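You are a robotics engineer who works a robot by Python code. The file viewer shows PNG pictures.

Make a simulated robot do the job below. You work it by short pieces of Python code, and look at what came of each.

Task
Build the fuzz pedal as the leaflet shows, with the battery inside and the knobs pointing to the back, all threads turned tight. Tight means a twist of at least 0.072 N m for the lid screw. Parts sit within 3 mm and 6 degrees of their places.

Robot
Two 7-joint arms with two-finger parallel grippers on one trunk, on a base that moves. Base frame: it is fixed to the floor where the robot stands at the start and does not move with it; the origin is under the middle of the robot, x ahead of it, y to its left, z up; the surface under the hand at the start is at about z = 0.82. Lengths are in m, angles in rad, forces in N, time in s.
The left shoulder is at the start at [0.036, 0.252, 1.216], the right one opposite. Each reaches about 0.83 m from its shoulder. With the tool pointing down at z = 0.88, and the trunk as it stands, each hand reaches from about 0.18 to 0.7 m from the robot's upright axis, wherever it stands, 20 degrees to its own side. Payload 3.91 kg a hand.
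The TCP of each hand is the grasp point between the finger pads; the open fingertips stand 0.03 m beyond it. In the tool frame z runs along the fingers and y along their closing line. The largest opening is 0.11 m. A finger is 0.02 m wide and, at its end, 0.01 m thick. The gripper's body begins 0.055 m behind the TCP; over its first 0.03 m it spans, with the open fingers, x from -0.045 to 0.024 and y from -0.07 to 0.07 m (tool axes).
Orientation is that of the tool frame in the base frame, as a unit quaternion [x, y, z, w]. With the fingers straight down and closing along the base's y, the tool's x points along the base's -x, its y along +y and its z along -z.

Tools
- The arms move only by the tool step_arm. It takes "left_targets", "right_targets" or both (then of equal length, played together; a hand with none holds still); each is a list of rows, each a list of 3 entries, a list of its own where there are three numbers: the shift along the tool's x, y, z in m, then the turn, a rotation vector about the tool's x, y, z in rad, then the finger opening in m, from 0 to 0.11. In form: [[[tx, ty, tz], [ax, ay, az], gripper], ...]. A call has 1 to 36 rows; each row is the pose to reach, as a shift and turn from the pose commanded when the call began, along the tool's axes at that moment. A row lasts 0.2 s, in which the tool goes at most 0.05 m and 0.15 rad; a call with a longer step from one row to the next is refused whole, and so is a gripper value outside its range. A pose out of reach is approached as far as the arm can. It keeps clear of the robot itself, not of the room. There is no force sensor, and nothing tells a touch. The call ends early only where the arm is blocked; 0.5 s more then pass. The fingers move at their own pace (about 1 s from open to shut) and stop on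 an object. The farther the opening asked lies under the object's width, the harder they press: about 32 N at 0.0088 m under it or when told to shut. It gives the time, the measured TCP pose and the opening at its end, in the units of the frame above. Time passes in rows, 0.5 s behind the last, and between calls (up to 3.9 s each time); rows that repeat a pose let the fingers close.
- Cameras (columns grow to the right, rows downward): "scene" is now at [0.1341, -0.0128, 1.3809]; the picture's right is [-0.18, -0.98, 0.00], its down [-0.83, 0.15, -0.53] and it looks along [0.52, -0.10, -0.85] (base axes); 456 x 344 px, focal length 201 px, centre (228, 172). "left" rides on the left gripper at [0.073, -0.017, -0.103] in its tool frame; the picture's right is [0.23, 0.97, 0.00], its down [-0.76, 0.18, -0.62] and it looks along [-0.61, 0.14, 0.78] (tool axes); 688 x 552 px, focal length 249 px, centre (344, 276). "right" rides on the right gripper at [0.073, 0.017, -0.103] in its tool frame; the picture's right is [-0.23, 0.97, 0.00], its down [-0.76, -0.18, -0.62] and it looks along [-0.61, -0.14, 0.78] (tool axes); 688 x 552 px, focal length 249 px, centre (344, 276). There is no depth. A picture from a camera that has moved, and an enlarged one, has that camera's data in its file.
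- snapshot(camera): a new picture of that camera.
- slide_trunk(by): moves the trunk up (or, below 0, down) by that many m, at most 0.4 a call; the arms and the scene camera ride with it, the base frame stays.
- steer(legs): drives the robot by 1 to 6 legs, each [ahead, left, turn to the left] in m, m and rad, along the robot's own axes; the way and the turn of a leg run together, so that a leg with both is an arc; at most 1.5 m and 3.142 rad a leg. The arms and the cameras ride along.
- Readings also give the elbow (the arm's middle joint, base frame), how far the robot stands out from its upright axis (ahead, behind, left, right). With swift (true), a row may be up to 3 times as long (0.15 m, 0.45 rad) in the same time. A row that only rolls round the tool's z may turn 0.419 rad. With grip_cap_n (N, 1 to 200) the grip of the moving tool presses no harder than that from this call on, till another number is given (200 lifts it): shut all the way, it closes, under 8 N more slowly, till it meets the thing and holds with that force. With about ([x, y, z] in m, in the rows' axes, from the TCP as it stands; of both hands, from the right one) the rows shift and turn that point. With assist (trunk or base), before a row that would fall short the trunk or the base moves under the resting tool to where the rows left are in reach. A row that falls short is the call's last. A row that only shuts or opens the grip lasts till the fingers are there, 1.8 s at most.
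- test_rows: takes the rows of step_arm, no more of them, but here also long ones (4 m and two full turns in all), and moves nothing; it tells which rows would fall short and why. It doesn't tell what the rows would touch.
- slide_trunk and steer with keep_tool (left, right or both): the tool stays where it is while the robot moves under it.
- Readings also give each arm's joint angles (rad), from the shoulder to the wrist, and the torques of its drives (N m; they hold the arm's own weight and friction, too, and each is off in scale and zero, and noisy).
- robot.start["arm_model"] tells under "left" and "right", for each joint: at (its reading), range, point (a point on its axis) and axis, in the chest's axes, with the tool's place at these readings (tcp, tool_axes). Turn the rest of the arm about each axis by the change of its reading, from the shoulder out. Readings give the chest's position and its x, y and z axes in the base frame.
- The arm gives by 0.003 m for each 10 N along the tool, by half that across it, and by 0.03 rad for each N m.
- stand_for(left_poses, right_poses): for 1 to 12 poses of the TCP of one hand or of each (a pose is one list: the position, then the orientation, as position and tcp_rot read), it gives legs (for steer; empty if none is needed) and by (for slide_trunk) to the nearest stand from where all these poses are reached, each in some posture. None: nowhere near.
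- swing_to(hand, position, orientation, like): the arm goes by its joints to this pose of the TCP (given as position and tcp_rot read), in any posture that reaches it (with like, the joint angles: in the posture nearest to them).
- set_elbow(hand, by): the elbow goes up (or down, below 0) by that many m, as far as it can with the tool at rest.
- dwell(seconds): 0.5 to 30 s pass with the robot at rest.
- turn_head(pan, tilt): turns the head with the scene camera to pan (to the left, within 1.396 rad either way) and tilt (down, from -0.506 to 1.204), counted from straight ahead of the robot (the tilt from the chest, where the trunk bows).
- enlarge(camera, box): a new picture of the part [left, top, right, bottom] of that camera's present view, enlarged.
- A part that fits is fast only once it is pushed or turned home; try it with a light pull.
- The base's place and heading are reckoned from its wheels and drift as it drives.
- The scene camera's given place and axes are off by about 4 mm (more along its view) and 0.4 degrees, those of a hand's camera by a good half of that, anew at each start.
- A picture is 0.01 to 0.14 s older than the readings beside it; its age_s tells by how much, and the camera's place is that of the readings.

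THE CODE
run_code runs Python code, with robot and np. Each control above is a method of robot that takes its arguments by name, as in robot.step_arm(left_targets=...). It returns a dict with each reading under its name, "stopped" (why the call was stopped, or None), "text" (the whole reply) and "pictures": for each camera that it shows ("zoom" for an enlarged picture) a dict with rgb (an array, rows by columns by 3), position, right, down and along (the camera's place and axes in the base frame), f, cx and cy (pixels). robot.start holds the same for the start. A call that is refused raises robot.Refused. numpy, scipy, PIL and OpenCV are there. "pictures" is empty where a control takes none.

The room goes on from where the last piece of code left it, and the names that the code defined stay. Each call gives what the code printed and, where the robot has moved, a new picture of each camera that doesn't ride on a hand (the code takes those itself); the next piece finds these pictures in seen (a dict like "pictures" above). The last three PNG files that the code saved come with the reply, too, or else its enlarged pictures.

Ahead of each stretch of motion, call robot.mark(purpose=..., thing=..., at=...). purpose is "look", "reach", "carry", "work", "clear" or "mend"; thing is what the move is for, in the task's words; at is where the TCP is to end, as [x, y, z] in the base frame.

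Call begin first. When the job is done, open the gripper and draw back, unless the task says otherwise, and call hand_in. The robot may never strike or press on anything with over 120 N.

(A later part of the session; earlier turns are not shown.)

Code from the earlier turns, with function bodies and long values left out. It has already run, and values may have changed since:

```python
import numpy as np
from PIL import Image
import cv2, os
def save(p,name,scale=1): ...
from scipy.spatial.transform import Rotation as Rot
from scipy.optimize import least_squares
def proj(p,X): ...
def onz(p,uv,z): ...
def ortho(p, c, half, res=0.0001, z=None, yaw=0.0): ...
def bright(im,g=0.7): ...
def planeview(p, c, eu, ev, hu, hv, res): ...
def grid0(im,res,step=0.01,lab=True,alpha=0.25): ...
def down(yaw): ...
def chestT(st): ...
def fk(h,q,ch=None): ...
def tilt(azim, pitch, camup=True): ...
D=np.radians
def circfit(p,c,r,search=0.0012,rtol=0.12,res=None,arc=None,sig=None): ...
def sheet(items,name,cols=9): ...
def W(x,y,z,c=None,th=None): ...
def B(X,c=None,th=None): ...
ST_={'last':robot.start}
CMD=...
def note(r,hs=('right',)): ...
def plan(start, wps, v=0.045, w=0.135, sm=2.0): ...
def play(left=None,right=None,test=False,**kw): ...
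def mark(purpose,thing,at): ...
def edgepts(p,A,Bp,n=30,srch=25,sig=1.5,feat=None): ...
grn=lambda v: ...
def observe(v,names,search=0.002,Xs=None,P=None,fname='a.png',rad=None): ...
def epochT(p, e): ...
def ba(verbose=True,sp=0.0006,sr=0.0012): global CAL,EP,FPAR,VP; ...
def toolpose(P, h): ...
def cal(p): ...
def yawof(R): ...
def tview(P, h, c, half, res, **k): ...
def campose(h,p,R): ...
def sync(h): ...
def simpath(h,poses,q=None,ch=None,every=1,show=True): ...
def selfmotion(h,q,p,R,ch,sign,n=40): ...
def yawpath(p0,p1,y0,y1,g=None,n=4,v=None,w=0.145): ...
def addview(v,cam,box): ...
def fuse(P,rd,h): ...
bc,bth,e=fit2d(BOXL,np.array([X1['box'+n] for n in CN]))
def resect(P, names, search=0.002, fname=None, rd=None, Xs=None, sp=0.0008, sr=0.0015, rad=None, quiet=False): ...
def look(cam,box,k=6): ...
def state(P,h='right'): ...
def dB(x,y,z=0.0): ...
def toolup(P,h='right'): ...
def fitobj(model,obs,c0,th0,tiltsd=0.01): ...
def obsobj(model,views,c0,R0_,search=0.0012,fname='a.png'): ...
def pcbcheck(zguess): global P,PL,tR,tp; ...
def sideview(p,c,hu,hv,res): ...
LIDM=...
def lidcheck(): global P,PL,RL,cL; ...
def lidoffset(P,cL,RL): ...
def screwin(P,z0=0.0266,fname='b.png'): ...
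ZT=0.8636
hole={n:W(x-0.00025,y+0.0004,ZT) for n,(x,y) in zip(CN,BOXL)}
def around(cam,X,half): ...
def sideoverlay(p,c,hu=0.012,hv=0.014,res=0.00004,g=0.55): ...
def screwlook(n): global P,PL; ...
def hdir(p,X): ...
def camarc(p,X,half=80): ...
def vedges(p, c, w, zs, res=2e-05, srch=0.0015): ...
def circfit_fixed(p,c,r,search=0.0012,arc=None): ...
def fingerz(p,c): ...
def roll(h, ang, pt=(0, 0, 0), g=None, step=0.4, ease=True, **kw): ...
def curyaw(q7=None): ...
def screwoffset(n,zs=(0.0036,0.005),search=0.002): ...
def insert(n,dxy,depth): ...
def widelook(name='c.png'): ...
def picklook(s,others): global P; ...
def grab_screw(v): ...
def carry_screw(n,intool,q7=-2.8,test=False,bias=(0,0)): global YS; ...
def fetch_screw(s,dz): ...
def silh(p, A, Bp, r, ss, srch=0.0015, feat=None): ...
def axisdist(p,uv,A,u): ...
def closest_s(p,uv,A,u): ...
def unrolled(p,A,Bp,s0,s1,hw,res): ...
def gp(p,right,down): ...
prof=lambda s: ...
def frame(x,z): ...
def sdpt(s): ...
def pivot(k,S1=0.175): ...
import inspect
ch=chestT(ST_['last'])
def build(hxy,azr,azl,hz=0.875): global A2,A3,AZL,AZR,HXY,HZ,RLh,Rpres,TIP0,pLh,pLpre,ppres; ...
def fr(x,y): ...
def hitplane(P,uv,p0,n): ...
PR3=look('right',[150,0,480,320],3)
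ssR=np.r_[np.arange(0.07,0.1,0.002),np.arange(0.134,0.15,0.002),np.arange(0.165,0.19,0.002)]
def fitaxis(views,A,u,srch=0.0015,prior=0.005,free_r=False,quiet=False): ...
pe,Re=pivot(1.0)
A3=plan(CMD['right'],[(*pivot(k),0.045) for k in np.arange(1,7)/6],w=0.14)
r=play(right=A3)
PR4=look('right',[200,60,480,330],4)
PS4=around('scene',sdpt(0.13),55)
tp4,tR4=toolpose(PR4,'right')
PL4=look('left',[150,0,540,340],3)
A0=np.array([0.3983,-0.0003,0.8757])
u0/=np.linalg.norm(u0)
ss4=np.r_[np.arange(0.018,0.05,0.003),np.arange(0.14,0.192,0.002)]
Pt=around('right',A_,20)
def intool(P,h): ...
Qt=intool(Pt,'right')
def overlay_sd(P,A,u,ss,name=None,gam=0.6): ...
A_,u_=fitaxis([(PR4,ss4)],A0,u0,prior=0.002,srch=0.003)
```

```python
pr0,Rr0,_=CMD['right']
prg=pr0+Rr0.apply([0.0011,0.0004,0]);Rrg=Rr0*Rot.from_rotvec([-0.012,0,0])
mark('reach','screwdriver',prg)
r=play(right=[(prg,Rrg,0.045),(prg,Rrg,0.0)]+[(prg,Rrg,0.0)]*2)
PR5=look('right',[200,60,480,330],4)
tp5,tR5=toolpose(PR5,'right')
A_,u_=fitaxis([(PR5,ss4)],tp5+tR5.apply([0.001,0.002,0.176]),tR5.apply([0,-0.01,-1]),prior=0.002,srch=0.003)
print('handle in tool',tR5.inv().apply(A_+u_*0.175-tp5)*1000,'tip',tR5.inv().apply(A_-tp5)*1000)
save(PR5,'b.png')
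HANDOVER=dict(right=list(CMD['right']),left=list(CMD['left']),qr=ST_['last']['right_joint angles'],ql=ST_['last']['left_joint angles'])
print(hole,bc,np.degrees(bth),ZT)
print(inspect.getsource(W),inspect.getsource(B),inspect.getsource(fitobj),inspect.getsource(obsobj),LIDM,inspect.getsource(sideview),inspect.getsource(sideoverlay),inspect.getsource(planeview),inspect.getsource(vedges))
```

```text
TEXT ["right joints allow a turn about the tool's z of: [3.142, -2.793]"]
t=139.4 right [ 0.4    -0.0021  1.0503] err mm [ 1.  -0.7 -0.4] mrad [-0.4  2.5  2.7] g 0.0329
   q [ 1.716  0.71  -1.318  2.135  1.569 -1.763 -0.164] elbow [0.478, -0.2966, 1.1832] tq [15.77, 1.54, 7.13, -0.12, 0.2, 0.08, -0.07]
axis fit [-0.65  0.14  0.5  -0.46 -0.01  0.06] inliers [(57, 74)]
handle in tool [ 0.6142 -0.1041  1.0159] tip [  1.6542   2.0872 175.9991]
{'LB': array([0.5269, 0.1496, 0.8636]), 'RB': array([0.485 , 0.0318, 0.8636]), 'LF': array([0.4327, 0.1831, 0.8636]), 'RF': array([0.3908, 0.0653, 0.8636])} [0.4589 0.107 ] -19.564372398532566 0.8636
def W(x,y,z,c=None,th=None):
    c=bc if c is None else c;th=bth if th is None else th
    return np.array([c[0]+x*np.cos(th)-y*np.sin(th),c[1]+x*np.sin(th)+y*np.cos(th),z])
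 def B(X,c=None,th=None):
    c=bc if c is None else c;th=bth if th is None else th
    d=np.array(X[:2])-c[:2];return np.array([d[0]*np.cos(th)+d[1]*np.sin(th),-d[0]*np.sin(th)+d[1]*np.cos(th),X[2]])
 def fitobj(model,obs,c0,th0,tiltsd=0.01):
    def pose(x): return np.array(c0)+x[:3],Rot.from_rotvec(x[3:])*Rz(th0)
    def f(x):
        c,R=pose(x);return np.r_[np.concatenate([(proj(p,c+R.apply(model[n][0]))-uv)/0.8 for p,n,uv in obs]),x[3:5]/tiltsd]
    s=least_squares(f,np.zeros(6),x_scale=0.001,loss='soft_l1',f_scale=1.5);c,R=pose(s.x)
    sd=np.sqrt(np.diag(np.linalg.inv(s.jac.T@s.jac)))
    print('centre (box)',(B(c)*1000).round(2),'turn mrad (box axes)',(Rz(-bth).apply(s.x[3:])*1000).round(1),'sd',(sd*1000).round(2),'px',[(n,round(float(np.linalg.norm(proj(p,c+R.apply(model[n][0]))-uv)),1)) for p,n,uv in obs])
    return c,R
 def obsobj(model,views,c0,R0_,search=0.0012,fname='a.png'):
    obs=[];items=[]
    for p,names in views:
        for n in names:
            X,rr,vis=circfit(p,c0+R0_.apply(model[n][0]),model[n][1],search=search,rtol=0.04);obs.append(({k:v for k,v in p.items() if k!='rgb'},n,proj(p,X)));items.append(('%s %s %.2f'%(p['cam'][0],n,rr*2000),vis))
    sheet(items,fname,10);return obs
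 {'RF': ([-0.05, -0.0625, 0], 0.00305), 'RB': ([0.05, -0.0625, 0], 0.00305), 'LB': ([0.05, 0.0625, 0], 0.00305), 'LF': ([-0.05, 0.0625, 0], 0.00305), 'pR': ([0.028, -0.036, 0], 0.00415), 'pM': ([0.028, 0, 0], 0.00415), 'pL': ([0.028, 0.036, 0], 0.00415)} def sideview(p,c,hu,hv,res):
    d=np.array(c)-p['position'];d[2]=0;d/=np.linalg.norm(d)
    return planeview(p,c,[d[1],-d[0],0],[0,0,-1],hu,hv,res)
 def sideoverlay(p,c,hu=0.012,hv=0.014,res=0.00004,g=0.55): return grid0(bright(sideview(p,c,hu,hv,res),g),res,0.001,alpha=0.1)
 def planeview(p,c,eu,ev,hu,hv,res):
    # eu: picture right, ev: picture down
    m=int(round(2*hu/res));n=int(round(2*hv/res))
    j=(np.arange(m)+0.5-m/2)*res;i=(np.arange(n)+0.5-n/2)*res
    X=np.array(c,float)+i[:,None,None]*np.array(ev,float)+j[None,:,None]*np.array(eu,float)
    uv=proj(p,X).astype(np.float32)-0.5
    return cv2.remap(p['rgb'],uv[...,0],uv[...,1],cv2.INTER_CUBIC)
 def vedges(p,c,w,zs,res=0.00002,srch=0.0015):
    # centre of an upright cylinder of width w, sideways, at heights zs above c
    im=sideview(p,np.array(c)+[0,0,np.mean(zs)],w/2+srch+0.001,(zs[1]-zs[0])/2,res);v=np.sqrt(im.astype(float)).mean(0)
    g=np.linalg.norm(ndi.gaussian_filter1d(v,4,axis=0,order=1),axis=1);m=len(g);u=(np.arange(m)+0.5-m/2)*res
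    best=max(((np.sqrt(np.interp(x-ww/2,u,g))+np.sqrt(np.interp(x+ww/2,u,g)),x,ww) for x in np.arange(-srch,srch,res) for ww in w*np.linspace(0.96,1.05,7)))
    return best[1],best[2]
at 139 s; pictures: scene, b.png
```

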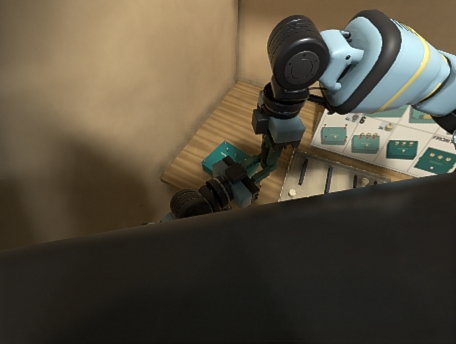

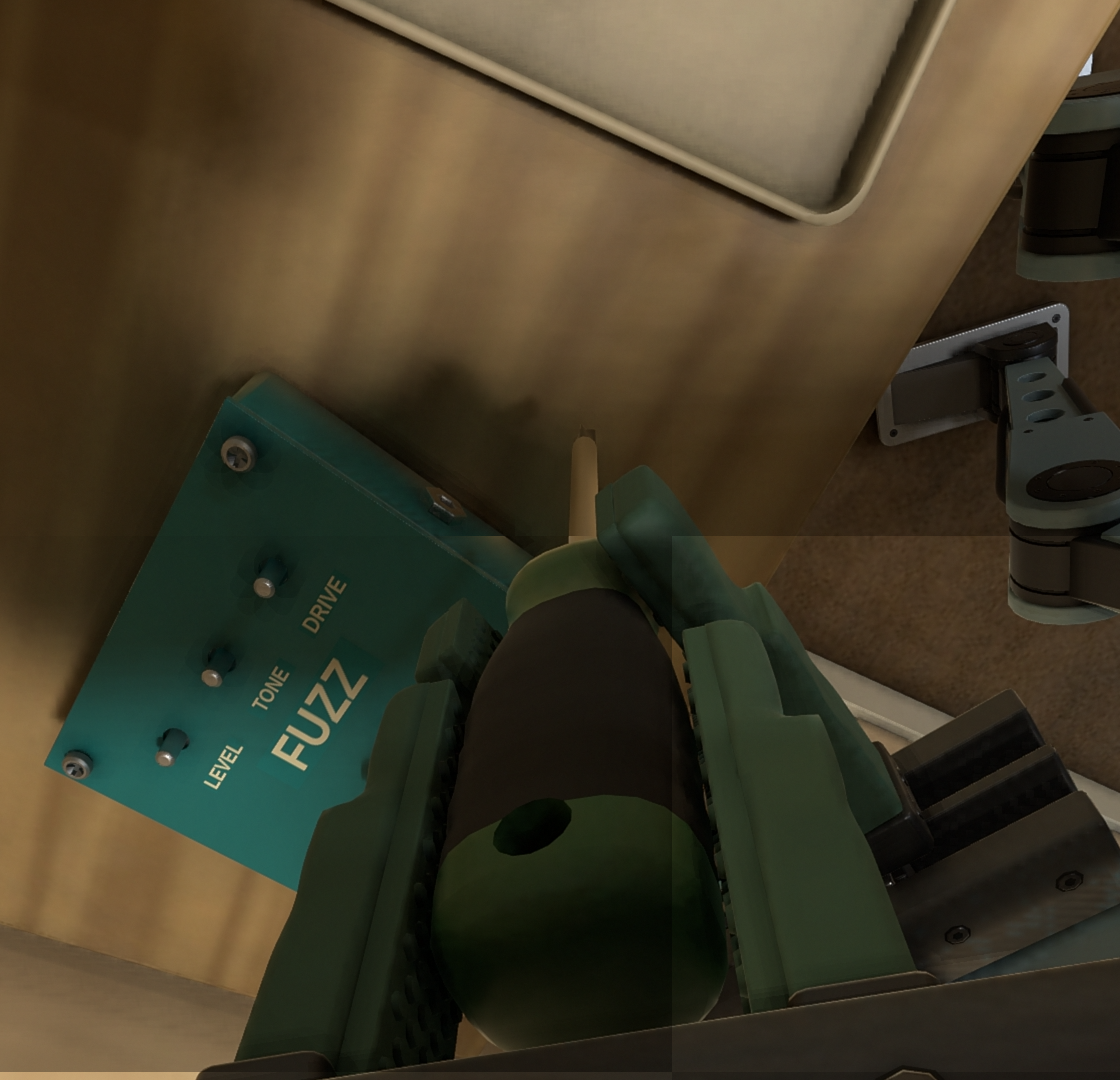

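```python
TIP=np.array([0.0017,0.001,0.176])
RS=tilt(bth,D(30),False);pSt=W(-0.051,0,0.8873);pSpre=pSt+[0,0,0.007]
pl0,Rl0,_=CMD['left'];back=pl0+Rl0.apply([0,0,-0.042])
C1=[(pl0,Rl0,0.045)]+plan((pl0,Rl0,0.045),[(back,Rl0,0.045,0.025),(pSpre-RS.apply([0,0,0.025])+[0,0,0.025],RS,0.03,0.03,0.12),(pSpre,RS,0.03,0.015)])
ql=simpath('left',C1,every=3)
y0=yawof(CMD['right'][1]);print('yaw',y0,len(C1))
def attip(X,yaw,tip=None):
    R=down(yaw);return np.array(X)-R.apply(TIP if tip is None else tip),R
tipnow=CMD['right'][0]+CMD['right'][1].apply(TIP);hovRF=hole['RF']+[0,0,0.026]
Y1=D(y0+140)
wp=[(*attip(tipnow+(hovRF-tipnow)*np.array([k,k,min(1,2*k)]),D(y0)+(Y1-D(y0))*k),0.0,None,0.145) for k in np.arange(1,5)/4]
C2=plan(CMD['right'],wp);print(len(C2))
q=simpath('right',C2,every=5)[-1]
def simstrokes(q,X,Y,n=6):
    for i in range(n):
        o=simpath('right',[(*attip(X,Y-a),0) for a in np.linspace(0,1.5*np.pi,24)],q,show=False);qe=o[-1]
        q=simpath('right',[(*attip(X,Y-a),0) for a in np.linspace(1.5*np.pi,0,24)],qe,show=False)[-1]
        if i in (0,n-1):print(' end',qe.round(2),fk('right',qe,ch)[2][3].round(3),'start',q.round(2),fk('right',q,ch)[2][3].round(3))
    return q
ch=chestT(ST_['last']);prev=hole['RF']
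for n in ('RF','LB','LF','RB'):
    q=simpath('right',[(*attip(prev+(hole[n]-prev)*k+[0,0,0.02],Y1),0) for k in np.linspace(0,1,8)],q,show=False)[-1];prev=hole[n]
    print(n,q.round(2));q=simstrokes(q,hole[n]+[0,0,0.004],Y1)
```

```text
[ 0.43  0.06 -0.81  1.98  0.71 -0.52 -0.48] elb [-0.044  0.21   0.888] gap 0.165 err 0.0
[ 0.37  0.15 -0.76  2.09  0.71 -0.57 -0.45] elb [-0.075  0.226  0.887] gap 0.152 err 0.0
[ 0.38  0.09 -0.62  2.09  0.48 -0.9  -0.29] elb [-0.063  0.214  0.886] gap 0.162 err 0.0
[ 0.44  0.05 -0.59  1.99  0.36 -1.05 -0.22] elb [-0.039  0.214  0.89 ] gap 0.16 err 0.0
[ 0.44  0.04 -0.6   1.89  0.36 -0.97 -0.25] elb [-0.035  0.21   0.89 ] gap 0.163 err 0.0
yaw 119.99999999999999 13
19
[ 1.72  0.7  -1.32  2.14  1.57 -1.76 -0.19] elb [ 0.481 -0.291  1.183] gap 0.599 err 0.0
[ 1.74  0.64 -1.32  2.1   1.57 -1.77 -0.84] elb [ 0.483 -0.271  1.187] gap 0.579 err 0.0
[ 1.75  0.58 -1.32  2.05  1.58 -1.78 -1.55] elb [ 0.484 -0.25   1.191] gap 0.558 err 0.0
[ 1.76  0.53 -1.33  2.    1.57 -1.78 -2.27] elb [ 0.483 -0.231  1.191] gap 0.539 err 0.0
[ 1.76  0.5  -1.33  1.97  1.56 -1.78 -2.56] elb [ 0.482 -0.224  1.192] gap 0.532 err 0.0
RF [ 1.75  0.5  -1.34  1.97  1.55 -1.77 -2.56]
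 end [ 1.62  0.48 -1.24  1.97  1.45 -1.85  2.13] [ 0.476 -0.221  1.152] start [ 1.73  0.51 -1.36  1.98  1.52 -1.75 -2.56] [ 0.481 -0.226  1.181]
 end [ 1.65  0.49 -1.27  1.97  1.47 -1.83  2.13] [ 0.478 -0.223  1.159] start [ 1.74  0.51 -1.37  1.98  1.52 -1.74 -2.56] [ 0.482 -0.227  1.184]
LB [ 2.01  0.34 -1.72  1.28  1.74 -1.52 -3.  ]
 end [ 2.17  0.23 -2.05  1.24  2.   -1.3   1.58] [ 0.451 -0.143  1.303] start [ 1.78  0.33 -1.36  1.28  1.43 -1.71 -3.  ] [ 0.471 -0.168  1.194]
 end [ 1.63  0.23 -1.1   1.24  1.2  -1.87  1.6 ] [ 0.456 -0.141  1.153] start [ 2.    0.34 -1.74  1.28  1.73 -1.48 -3.  ] [ 0.47  -0.17   1.254]
LF [ 1.89  0.2  -1.5   1.43  1.58 -1.65 -2.79]
 end [ 1.85  0.2  -1.5   1.42  1.55 -1.64  1.92] [ 0.457 -0.125  1.214] start [ 1.87  0.2  -1.52  1.43  1.56 -1.62 -2.79] [ 0.457 -0.126  1.218]
 end [ 1.86  0.2  -1.51  1.42  1.55 -1.63  1.92] [ 0.457 -0.125  1.215] start [ 1.87  0.2  -1.52  1.43  1.57 -1.62 -2.79] [ 0.457 -0.126  1.218]
RB [ 1.88  0.67 -1.49  1.81  1.6  -1.66 -2.87]
 end [ 1.86  0.67 -1.51  1.81  1.58 -1.63  1.84] [ 0.484 -0.278  1.216] start [ 1.85  0.67 -1.5   1.82  1.58 -1.63 -2.87] [ 0.484 -0.278  1.215]
 end [ 1.86  0.67 -1.51  1.81  1.58 -1.63  1.84] [ 0.484 -0.278  1.216] start [ 1.85  0.67 -1.5   1.82  1.58 -1.63 -2.87] [ 0.484 -0.278  1.215]
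at 139 s; pictures: none, as the robot has not moved
```

```python
C2d=[tuple(CMD['right'])]*4+C2
def leftpts(p,R,g):
    P=[[x,s*(g/2+t),z] for x in(-0.01,0.01) for s in (1,-1) for t in (0,0.014) for z in np.linspace(-0.055,0.03,6)]+[[x,y,z] for x in (-0.03,0.024) for y in np.linspace(-0.07,0.07,8) for z in (-0.055,-0.085)]
    return p+R.apply(P)
def clearance(Ls,Rs_):
    out=[]
    for i in range(max(len(Ls),len(Rs_))):
        pl,Rl,g=Ls[min(i,len(Ls)-1)];pr,Rr,_=Rs_[min(i,len(Rs_)-1)];X=Rr.inv().apply(leftpts(pl,Rl,g)-pr)
        s=0.176-X[:,2];m=(s>-0.005)&(s<0.21);out.append(round(float((np.hypot(X[m,0],X[m,1])-prof(s[m])).min()*1000),1) if m.any() else None)
    return out
print(clearance(C1,C2d))
cl=clearance(C1,C2d)
if min(c for c in cl if c is not None)>3:
    mark('clear','screwdriver',back)
    r=play(left=C1[:1])
    mark('carry','screwdriver',C2[-1][0])
    r=play(left=C1[1:],right=C2d[1:])
    PLw=widelook('c.png')
    PR6=look('right',[230,60,450,280],5);save(PR6,'b.png')
```

```text
[9.1, 10.4, 10.1, 15.5, 17.1, 32.3, 45.4, 61.9, 72.8, 72.6, 63.0, 55.4, 50.5, 47.4, 44.4, 41.6, 39.0, 36.6, 34.5, 32.7, 31.3, 30.5, 30.2]
TEXT ["left joints allow a turn about the tool's z of: [5.585, -0.349]"]
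t=140.0 left [0.3868 0.0062 0.996 ] err mm [ 1.2 -1.1  0. ] mrad [-0.1  2.5  2.2] g 0.0454
   q [ 0.435  0.058 -0.808  1.97   0.712 -0.52  -0.482] elbow [-0.043, 0.207, 0.8895] tq [5.2, -3.88, 2.62, 10.5, 0.5, 1.07, 0.2]
TEXT ["left joints allow a turn about the tool's z of: [5.411, -0.349]", "right joints allow a turn about the tool's z of: [5.585, -0.349]"]
t=145.0 left [0.4112 0.123  0.8952] err mm [ 0.3 -1.1  0.9] mrad [-4.5 -0.1 -4.6] g 0.0299
   q [ 0.449  0.038 -0.602  1.888  0.365 -0.965 -0.243] elbow [-0.0343, 0.2095, 0.8916] tq [6.02, -3.16, 2.75, 10.76, 0.35, 0.93, 0.23]
t=145.0 right [0.389  0.0649 1.0656] err mm [-0.5  1.1  0. ] mrad [-1.   4.3  0.4] g 0.0329
   q [ 1.81   0.511 -1.384  1.965  1.592 -1.737 -2.564] elbow [0.4809, -0.2266, 1.2035] tq [17.61, 0.73, 7.55, -0.29, 0.02, 0.22, 0.02]
at 145 s; pictures: scene, c.png, b.png
```

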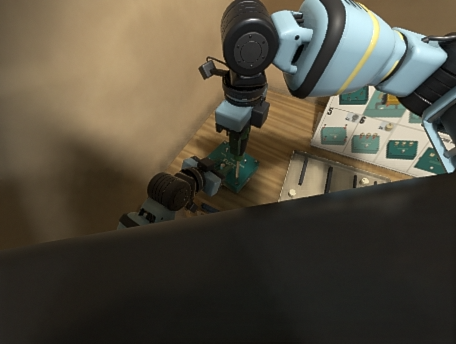

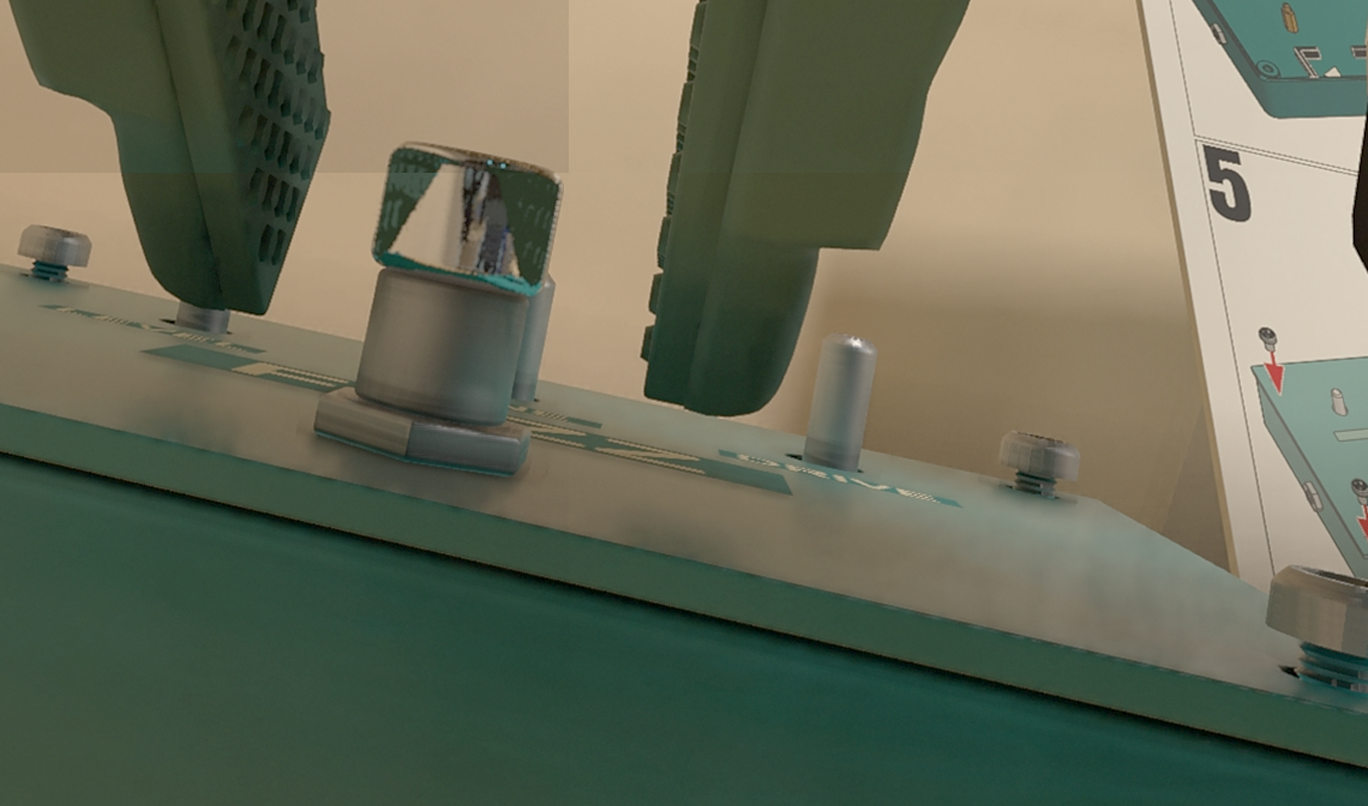

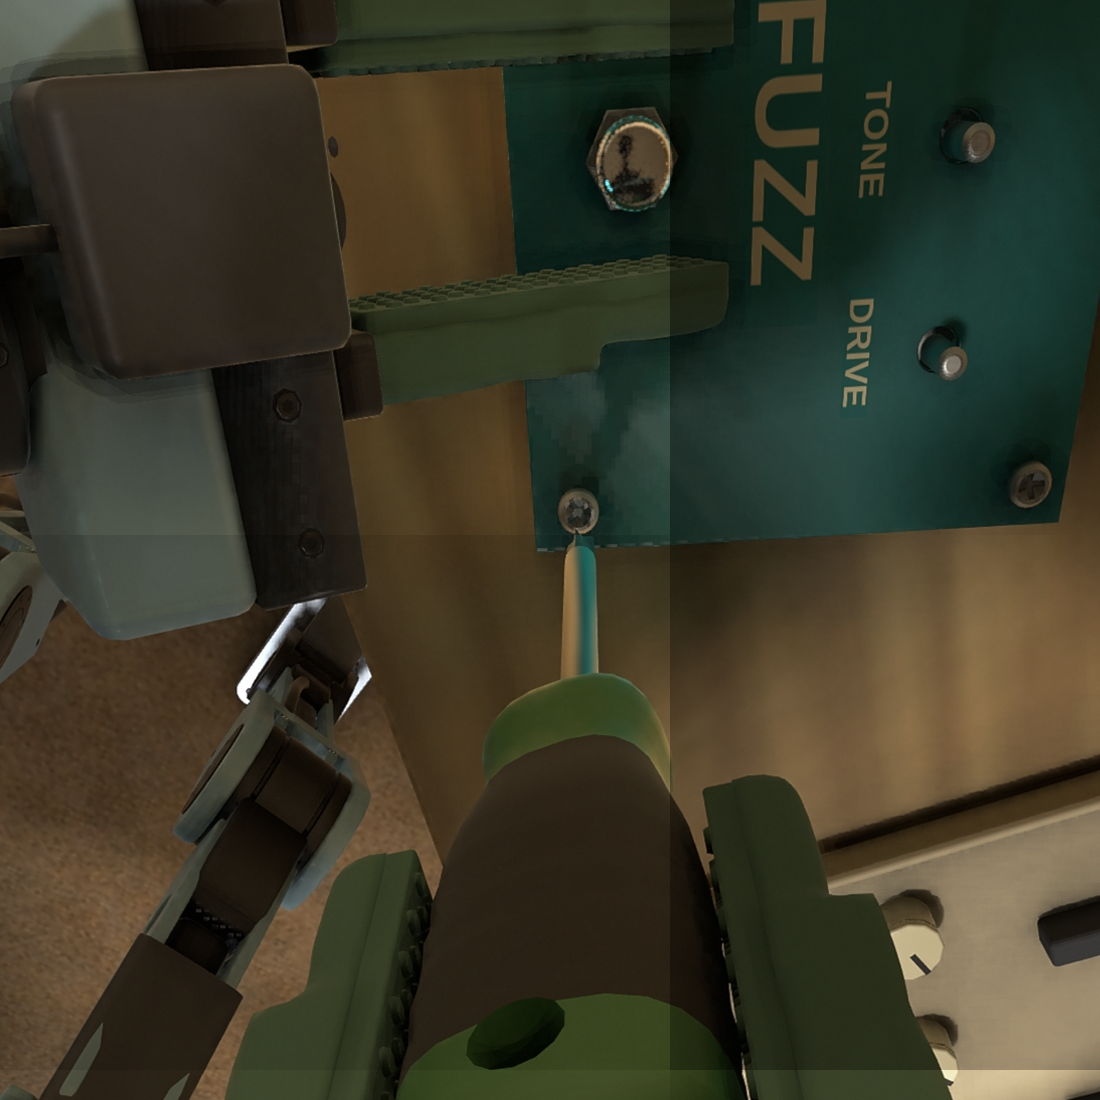

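```python
PLt=around('left',hole['RF']+[0,0,0.02],56)
a=sideoverlay(PLt,hole['RF']+[0,0,0.022],0.010,0.026,0.00005)
PRt=around('right',hole['RF'],24)
b=grid0(bright(ortho(PRt,hole['RF']+[0,0,0.0075],(0.013,0.010),0.000025,yaw=0),0.55),0.000025,0.001,alpha=0.08)
Image.fromarray(np.hstack([a,b[:a.shape[0]]])).save('a.png')
save(dict(rgb=bright(PLt['rgb'][::-1,::-1],0.55)),'b.png',1.6)
print(B(PLt['position']))
```

```text
[-0.1767 -0.0176  0.8828]
at 145 s; pictures: a.png, b.png
```

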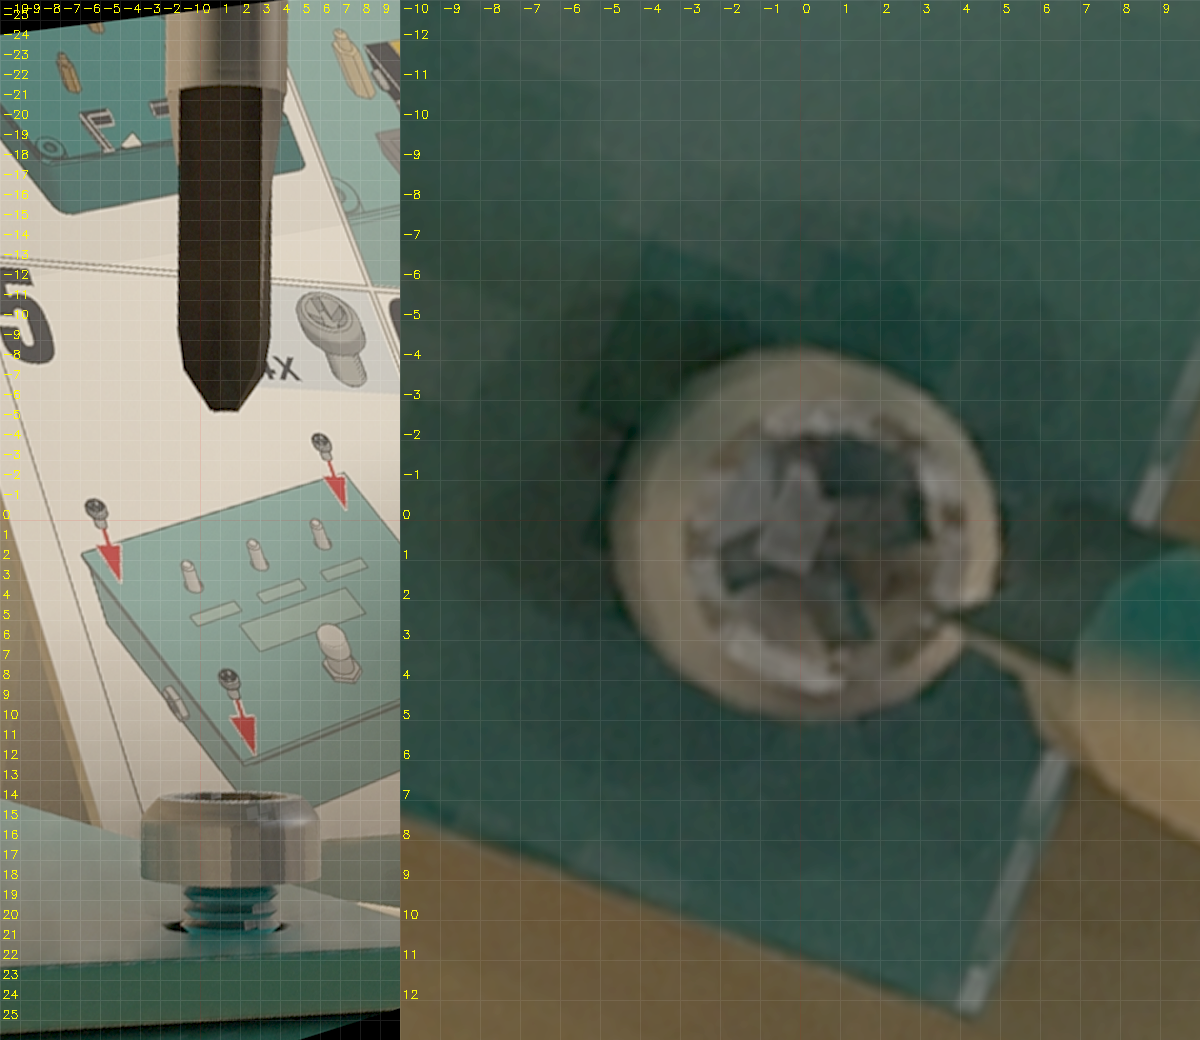

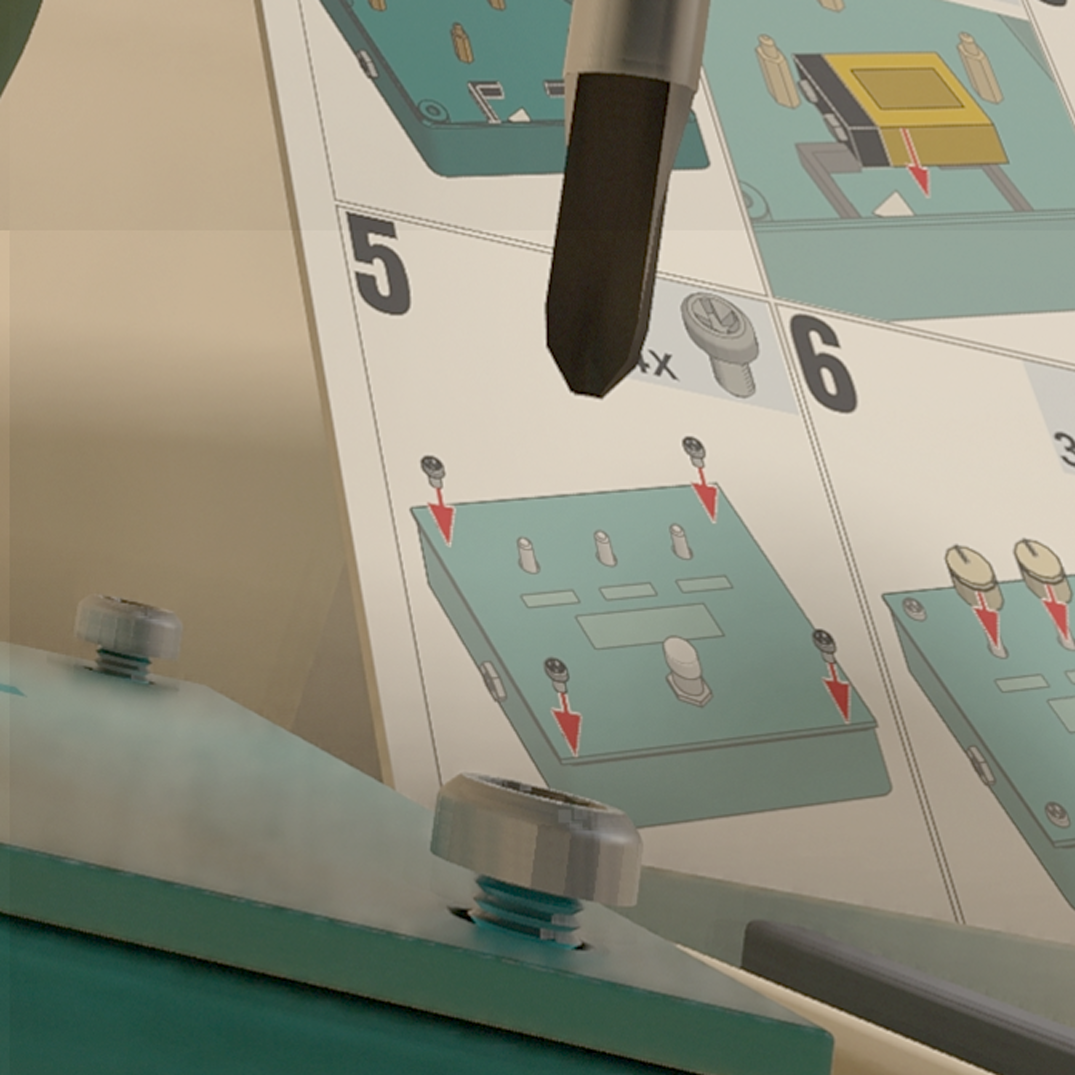

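```python
def avgaround(cam,X,half,n=3):
    Ps=[around(cam,X,half) for _ in range(n)];P=dict(Ps[0]);P['rgb']=np.mean([p['rgb'].astype(float) for p in Ps],0).round().astype(np.uint8);return P
def headim(P,n,h=0.0072,half=0.006,res=0.00003):
    im=ortho(P,hole[n]+[0,0,h],half,res,yaw=0).astype(float);lo,hi=np.percentile(im,[1,99.7]);im=(np.clip((im-lo)/(hi-lo),0,1)**0.7*255).astype(np.uint8)
    return im
ims=[]
for n in ('RF','RB','LB','LF'):
    P=avgaround('right',hole[n],14);ims.append((n+' now',headim(P,n)))
for n in ('RB','LB'):
    ims.append((n+' R4',headim(PR4,n)))
sheet(ims,'a.png',3)
```

```text
code124:5: RuntimeWarning: invalid value encountered in divide
  im=ortho(P,hole[n]+[0,0,h],half,res,yaw=0).astype(float);lo,hi=np.percentile(im,[1,99.7]);im=(np.clip((im-lo)/(hi-lo),0,1)**0.7*255).astype(np.uint8)
code124:5: RuntimeWarning: invalid value encountered in cast
  im=ortho(P,hole[n]+[0,0,h],half,res,yaw=0).astype(float);lo,hi=np.percentile(im,[1,99.7]);im=(np.clip((im-lo)/(hi-lo),0,1)**0.7*255).astype(np.uint8)
at 145 s; pictures: a.png
```

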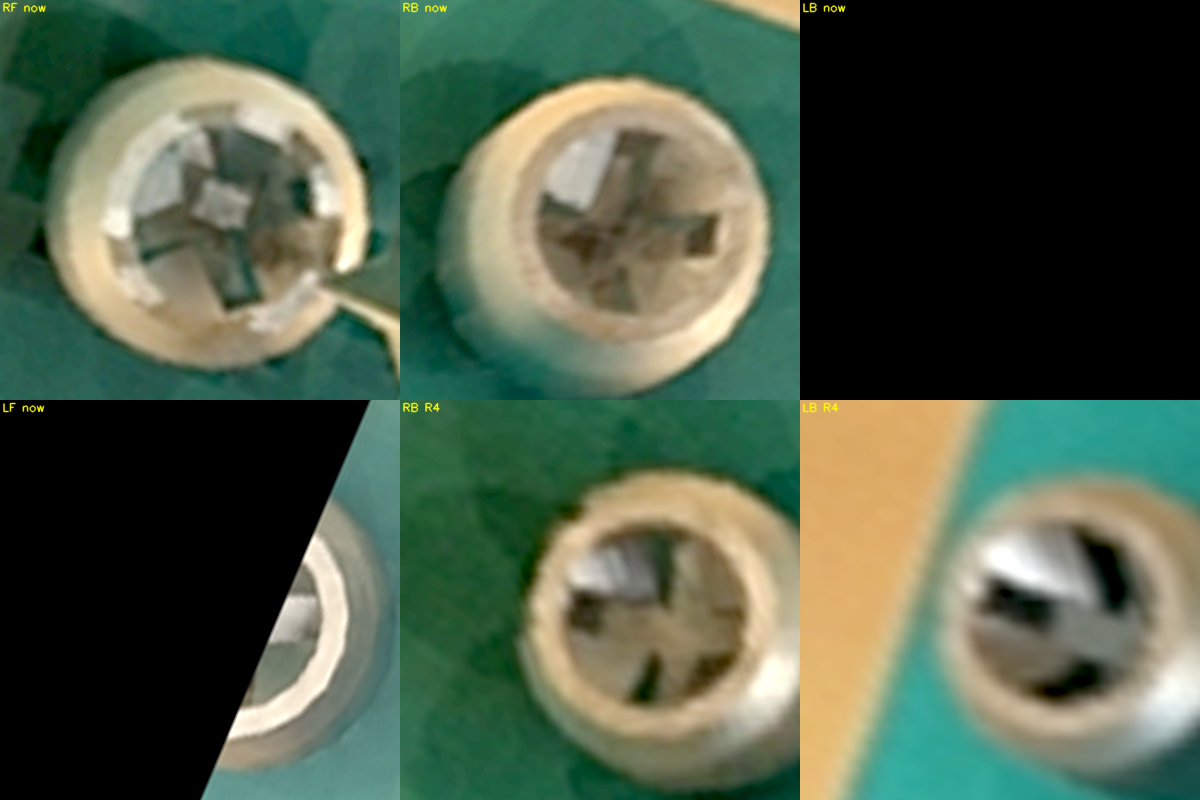

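```python
PRt=avgaround('right',hole['RF'],26)
tp6,tR6=toolpose(PRt,'right');print(tp6,tR6.inv().apply([0,0,-1]))
Xh,rh,v1=circfit(PRt,hole['RF']+[-0.0005,-0.0008,0.0064],0.0031,search=0.0006,rtol=0.1)
azc=np.arctan2(*(PRt['position']-hole['RF'])[1::-1]);print('cam az',np.degrees(azc))
# arc angles are in the plan picture: angle a -> (right cos a, down sin a)
a0=np.arctan2(-np.cos(azc),-np.sin(azc))
Xe,re,v2=circfit(PRt,hole['RF']+[-0.0005,-0.0008,0.0412],0.003,search=0.0015,rtol=0.02,arc=(a0-1.55,a0+1.55))
print('head',(Xh-hole['RF'])*1000,rh,'shaft end',(Xe-hole['RF'])*1000,re,'in tool',tR6.inv().apply(Xe-tp6)*1000)
sheet([('head',v1),('end',v2)],'a.png')
print(vedges(PLt,hole['RF'],0.009,(0.0047,0.0062),srch=0.003),vedges(PLt,hole['RF'],0.006,(0.044,0.046),srch=0.003))
PLf=look('left',[200,150,400,260])
Image.fromarray(sideoverlay(PLf,W(-0.030,0,ZT+0.008),0.035,0.016,0.00006)).save('b.png')
```

```text
[0.3898 0.0648 1.0659] [0.0046 0.0049 1.    ]
cam az 67.5744299150409
head [-0.6153 -0.9045  6.4   ] 0.0027802451268339468 shaft end [-0.4529 -1.2921 41.2   ] 0.003116904295474636 in tool [  0.0813   1.4209 161.1154]
(np.float64(0.0015400000000000118), np.float64(0.009045)) (np.float64(0.0013200000000000113), np.float64(0.0061200000000000004))
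at 145 s; pictures: a.png, b.png
```

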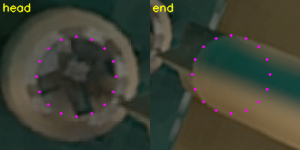

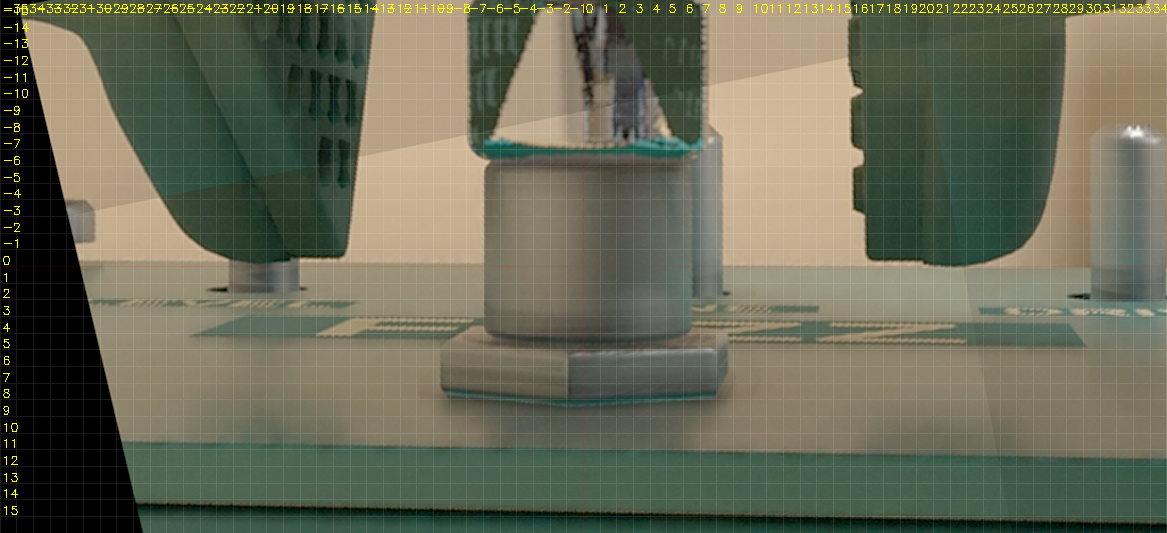

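```python
TIP=np.array([0.0005,0.00155,0.1763])
def tipcmd(): return CMD['right'][0]+CMD['right'][1].apply(TIP)
YAW=[D(260.0)]
t0=tipcmd();print(t0-hole['RF'])
t1=t0+[-0.00034,0,0];t1[2]=ZT+0.0080
YAW[0]=D(274.5)
pr_=plan(CMD['right'],[(*attip(t1,YAW[0]),0.0,0.006)],sm=1.5)
pSt=CMD['left'][0]+[0,0,-0.0085]
pl_=plan(CMD['left'],[(pSt,RS,0.03,0.0025)],sm=1.5)
mark('reach','lid screw',pr_[-1][0])
r=play(left=pl_,right=pr_)
def tiplook(n,name='a.png',h=0.0064,right=True):
    global PLt,PRt
    PLt=around('left',hole[n]+[0,0,0.012],42 if n[1]=='F' else 26)
    a=sideoverlay(PLt,hole[n]+[0,0,0.012],0.008,0.015,0.00004)
    if right:
        PRt=around('right',hole[n],24)
        b=grid0(bright(ortho(PRt,hole[n]+[0,0,h],(0.015,0.012),0.00004,yaw=0),0.55),0.00004,0.001,alpha=0.08);a=np.hstack([a,b])
    if name:Image.fromarray(a).save(name)
    return a
tiplook('RF');PLw=widelook('c.png')
```

```text
[ 0.0003 -0.0013  0.0257]
TEXT ["left joints allow a turn about the tool's z of: [5.411, -0.349]", "right joints allow a turn about the tool's z of: [5.76, -0.175]"]
t=146.4 left [0.4107 0.1236 0.888 ] err mm [-0.2 -0.5  2.2] mrad [-0.1 -0.9 -4.3] g 0.0299
   q [ 0.447  0.044 -0.606  1.873  0.367 -0.946 -0.251] elbow [-0.0362, 0.2151, 0.8905] tq [4.86, -2.32, 2.04, 7.81, 0.02, 0.08, 0.26]
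t=146.4 right [0.3883 0.064  1.0488] err mm [-1.   0.6  0.9] mrad [-3.   5.5  2.1] g 0.0329
   q [ 1.777  0.513 -1.403  1.97   1.553 -1.716 -2.819] elbow [0.4821, -0.2269, 1.1948] tq [17.57, 1.04, 7.81, 0.42, -0.16, 0.22, -0.01]
at 146 s; pictures: scene, a.png, c.png
```

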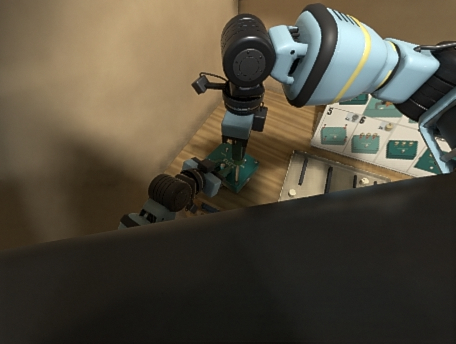

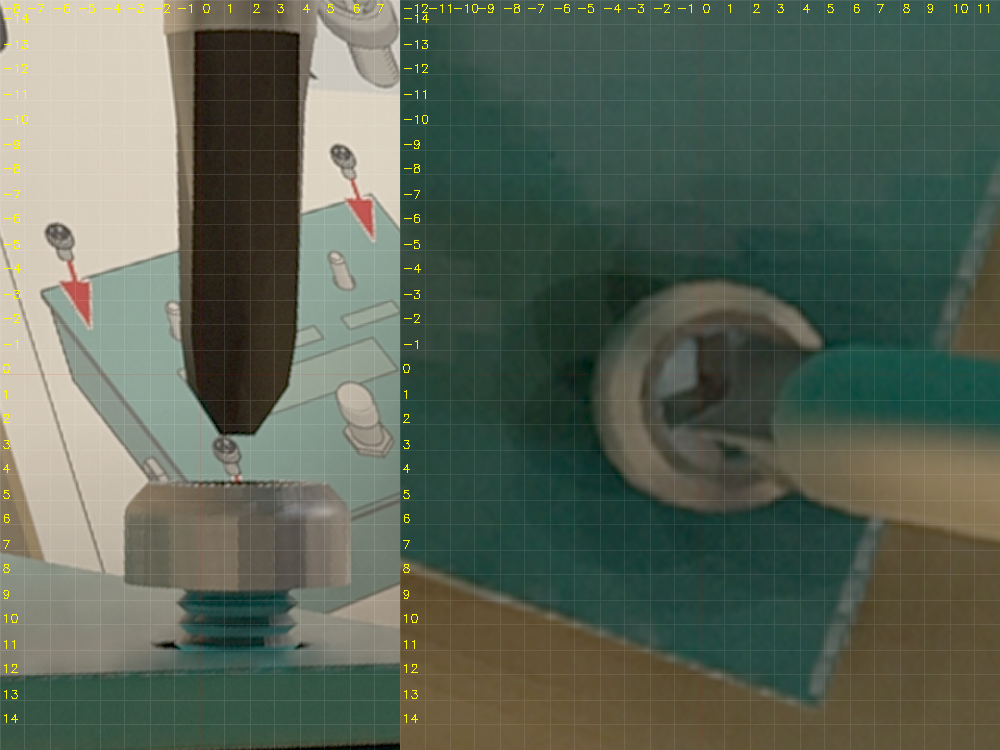

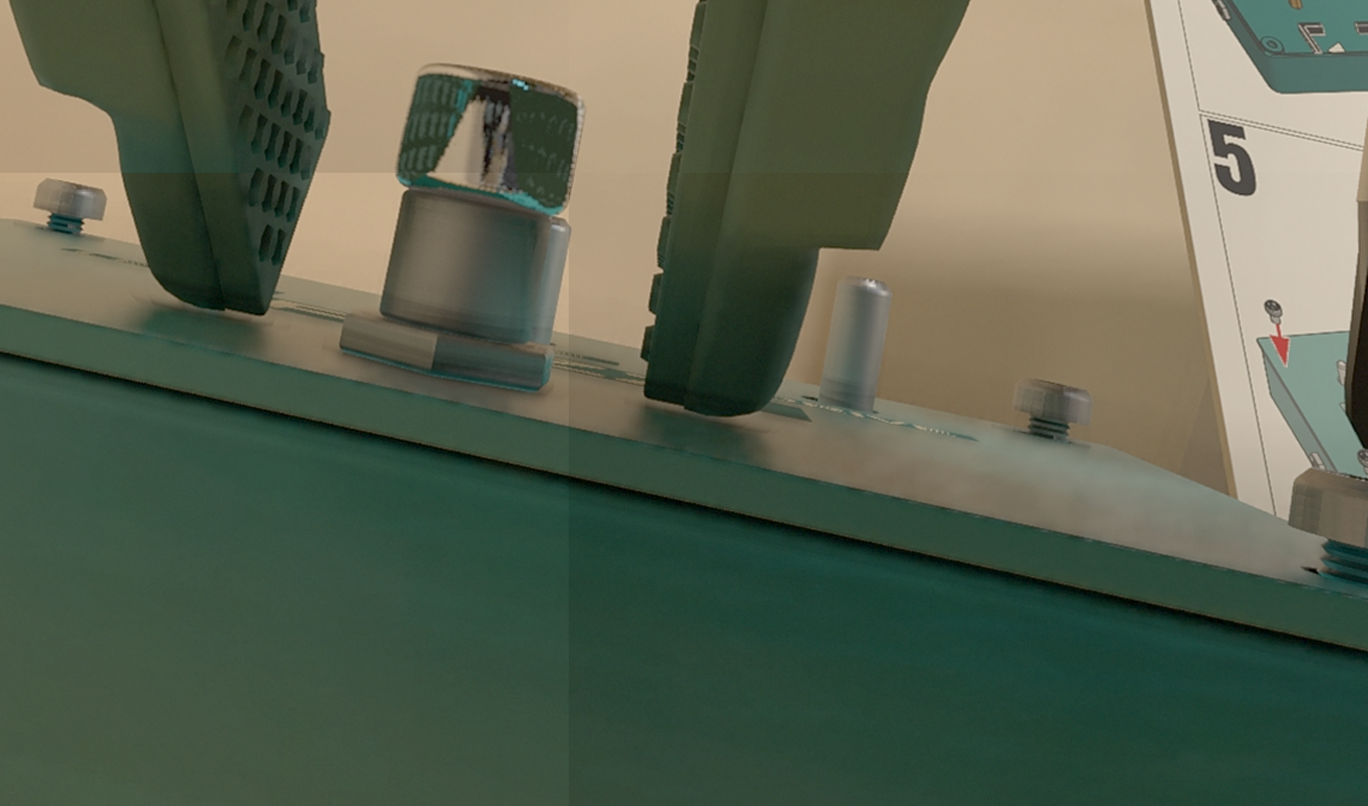

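```python
t2=t1+[0.0004,-0.0003,0];t2[2]=ZT+0.0022
mark('reach','lid screw',attip(t2,YAW[0])[0])
pSt=pSt+[0,0,-0.0008]
r=play(left=[(pSt,RS,0.03)]*3,right=plan(CMD['right'],[(*attip(t2,YAW[0]),0.0,0.002)],sm=0.01))
tiplook('RF')
```

```text
TEXT ["left joints allow a turn about the tool's z of: [5.411, -0.349]", "right joints allow a turn about the tool's z of: [5.76, -0.175]"]
t=147.3 left [0.4107 0.1233 0.8879] err mm [-0.2 -0.8  2.9] mrad [-0.1 -5.4 -1.6] g 0.0299
   q [ 0.445  0.044 -0.606  1.871  0.367 -0.942 -0.251] elbow [-0.0362, 0.2151, 0.8905] tq [4.08, -1.7, 2.22, 7.04, 0.11, -0.16, 0.23]
t=147.3 right [0.3901 0.063  1.0443] err mm [ 0.4 -0.1  2.2] mrad [ 1.1  7.1 -0.7] g 0.0329
   q [ 1.766  0.522 -1.405  1.976  1.543 -1.707 -2.824] elbow [0.4809, -0.2336, 1.1916] tq [16.37, 1.2, 6.85, 0.0, -0.09, -0.01, -0.07]
at 147 s; pictures: scene, a.png
```

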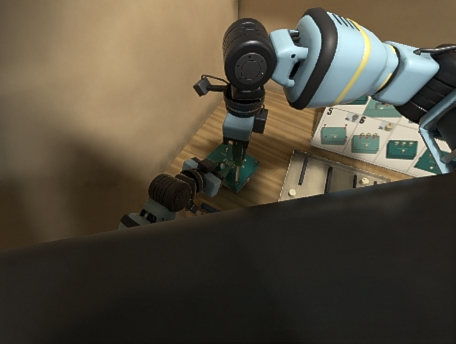

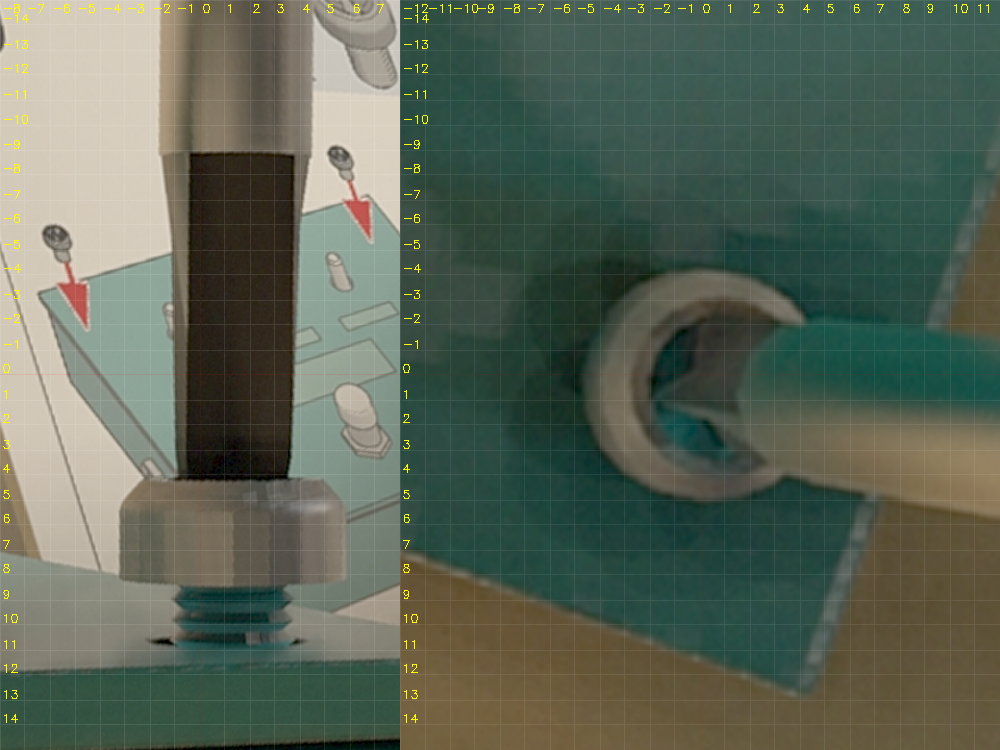

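```python
def ramp(ang,step=0.40):
    n=int(np.ceil(abs(ang)/step+1-1e-9));w=np.ones(n)
    if n>2:w[0]=w[-1]=0.5
    return np.cumsum(w)/w.sum()*ang
def sdrows(seq,**kw):
    # seq: (down shift, clockwise roll) about the tip, from the present commanded pose
    p0,R0_,g=CMD['right'];tp=p0+R0_.apply(TIP)
    rows=[[[float(x) for x in (R0_.inv().apply(s[2]) if len(s)>2 else np.zeros(3))+[0,0,s[0]]],[0.0,0.0,float(s[1])],0.0] for s in seq]
    r=robot.step_arm(right_targets=rows,about=[float(x) for x in TIP],**kw)
    R1_=R0_*Rot.from_rotvec([0,0,seq[-1][1]]);CMD['right']=[tp+R0_.apply(rows[-1][0])-R1_.apply(TIP),R1_,0.0];YAW[0]-=seq[-1][1]
    note(r,('right',))
    if r.get('stopped') or 'short' in r['text']:print(r['text'])
    return r
mark('work','lid screw',CMD['right'][0])
TURN={'RF':0.0}
a=D(315)
r=sdrows([(0.0012,0)]+[(0.0012,x) for x in ramp(a)]);TURN['RF']+=a
tiplook('RF')
```

```text
TEXT ["right joints allow a turn about the tool's z of: [0.349, -5.585]"]
t=150.9 right [0.3899 0.0615 1.0422] err mm [-0.7 -0.8  1.3] mrad [2.1 5.6 2. ] g 0.0329
   q [ 1.703  0.513 -1.33   1.981  1.503 -1.77   2.674] elbow [0.4776, -0.2272, 1.1749] tq [16.05, 0.82, 7.1, -0.08, 0.0, -0.36, -0.03]
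at 151 s; pictures: scene, a.png
```

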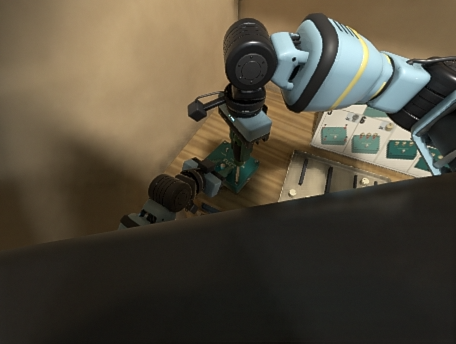

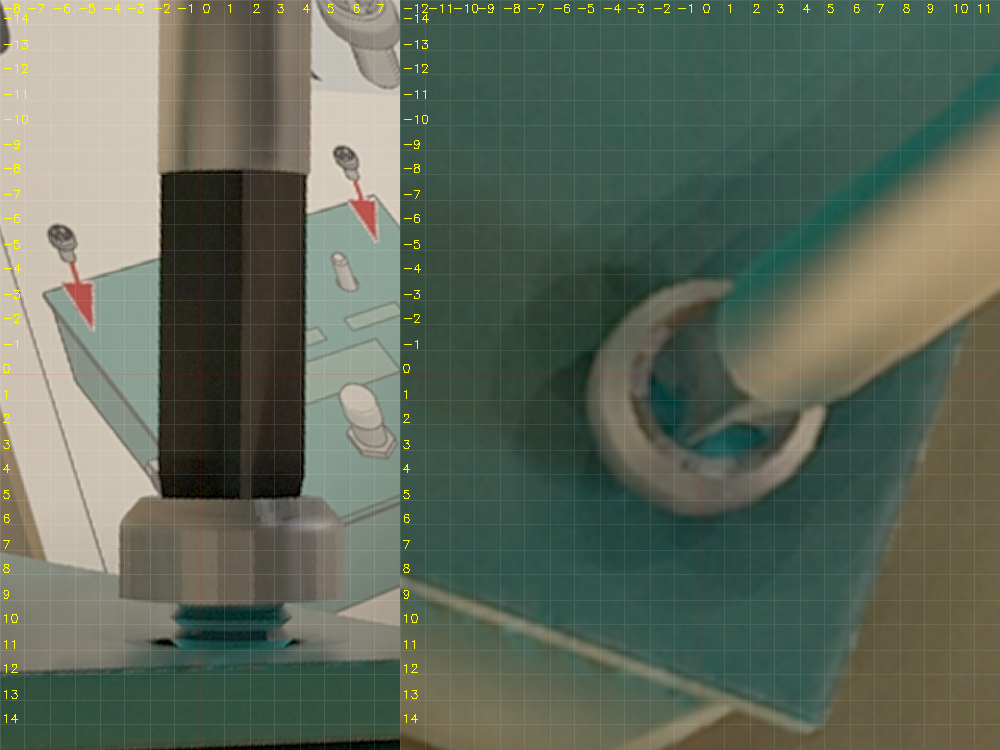

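```python
mark('work','lid screw',CMD['right'][0]+[0,0,0.0063])
L_=-0.0063
r=sdrows([(L_*0.6,0),(L_,0)]+[(L_,x) for x in ramp(-D(270))])
tiplook('RF',h=0.0057)
```

```text
TEXT ["right joints allow a turn about the tool's z of: [5.061, -0.873]"]
t=154.2 right [0.3888 0.0641 1.0488] err mm [-0.9 -0.3  1.6] mrad [-0.  -0.   0.7] g 0.0329
   q [ 1.761  0.513 -1.386  1.977  1.538 -1.73  -2.03 ] elbow [0.4797, -0.2252, 1.1914] tq [17.99, 0.92, 7.59, 0.23, 0.0, 0.1, -0.02]
at 154 s; pictures: scene, a.png
```

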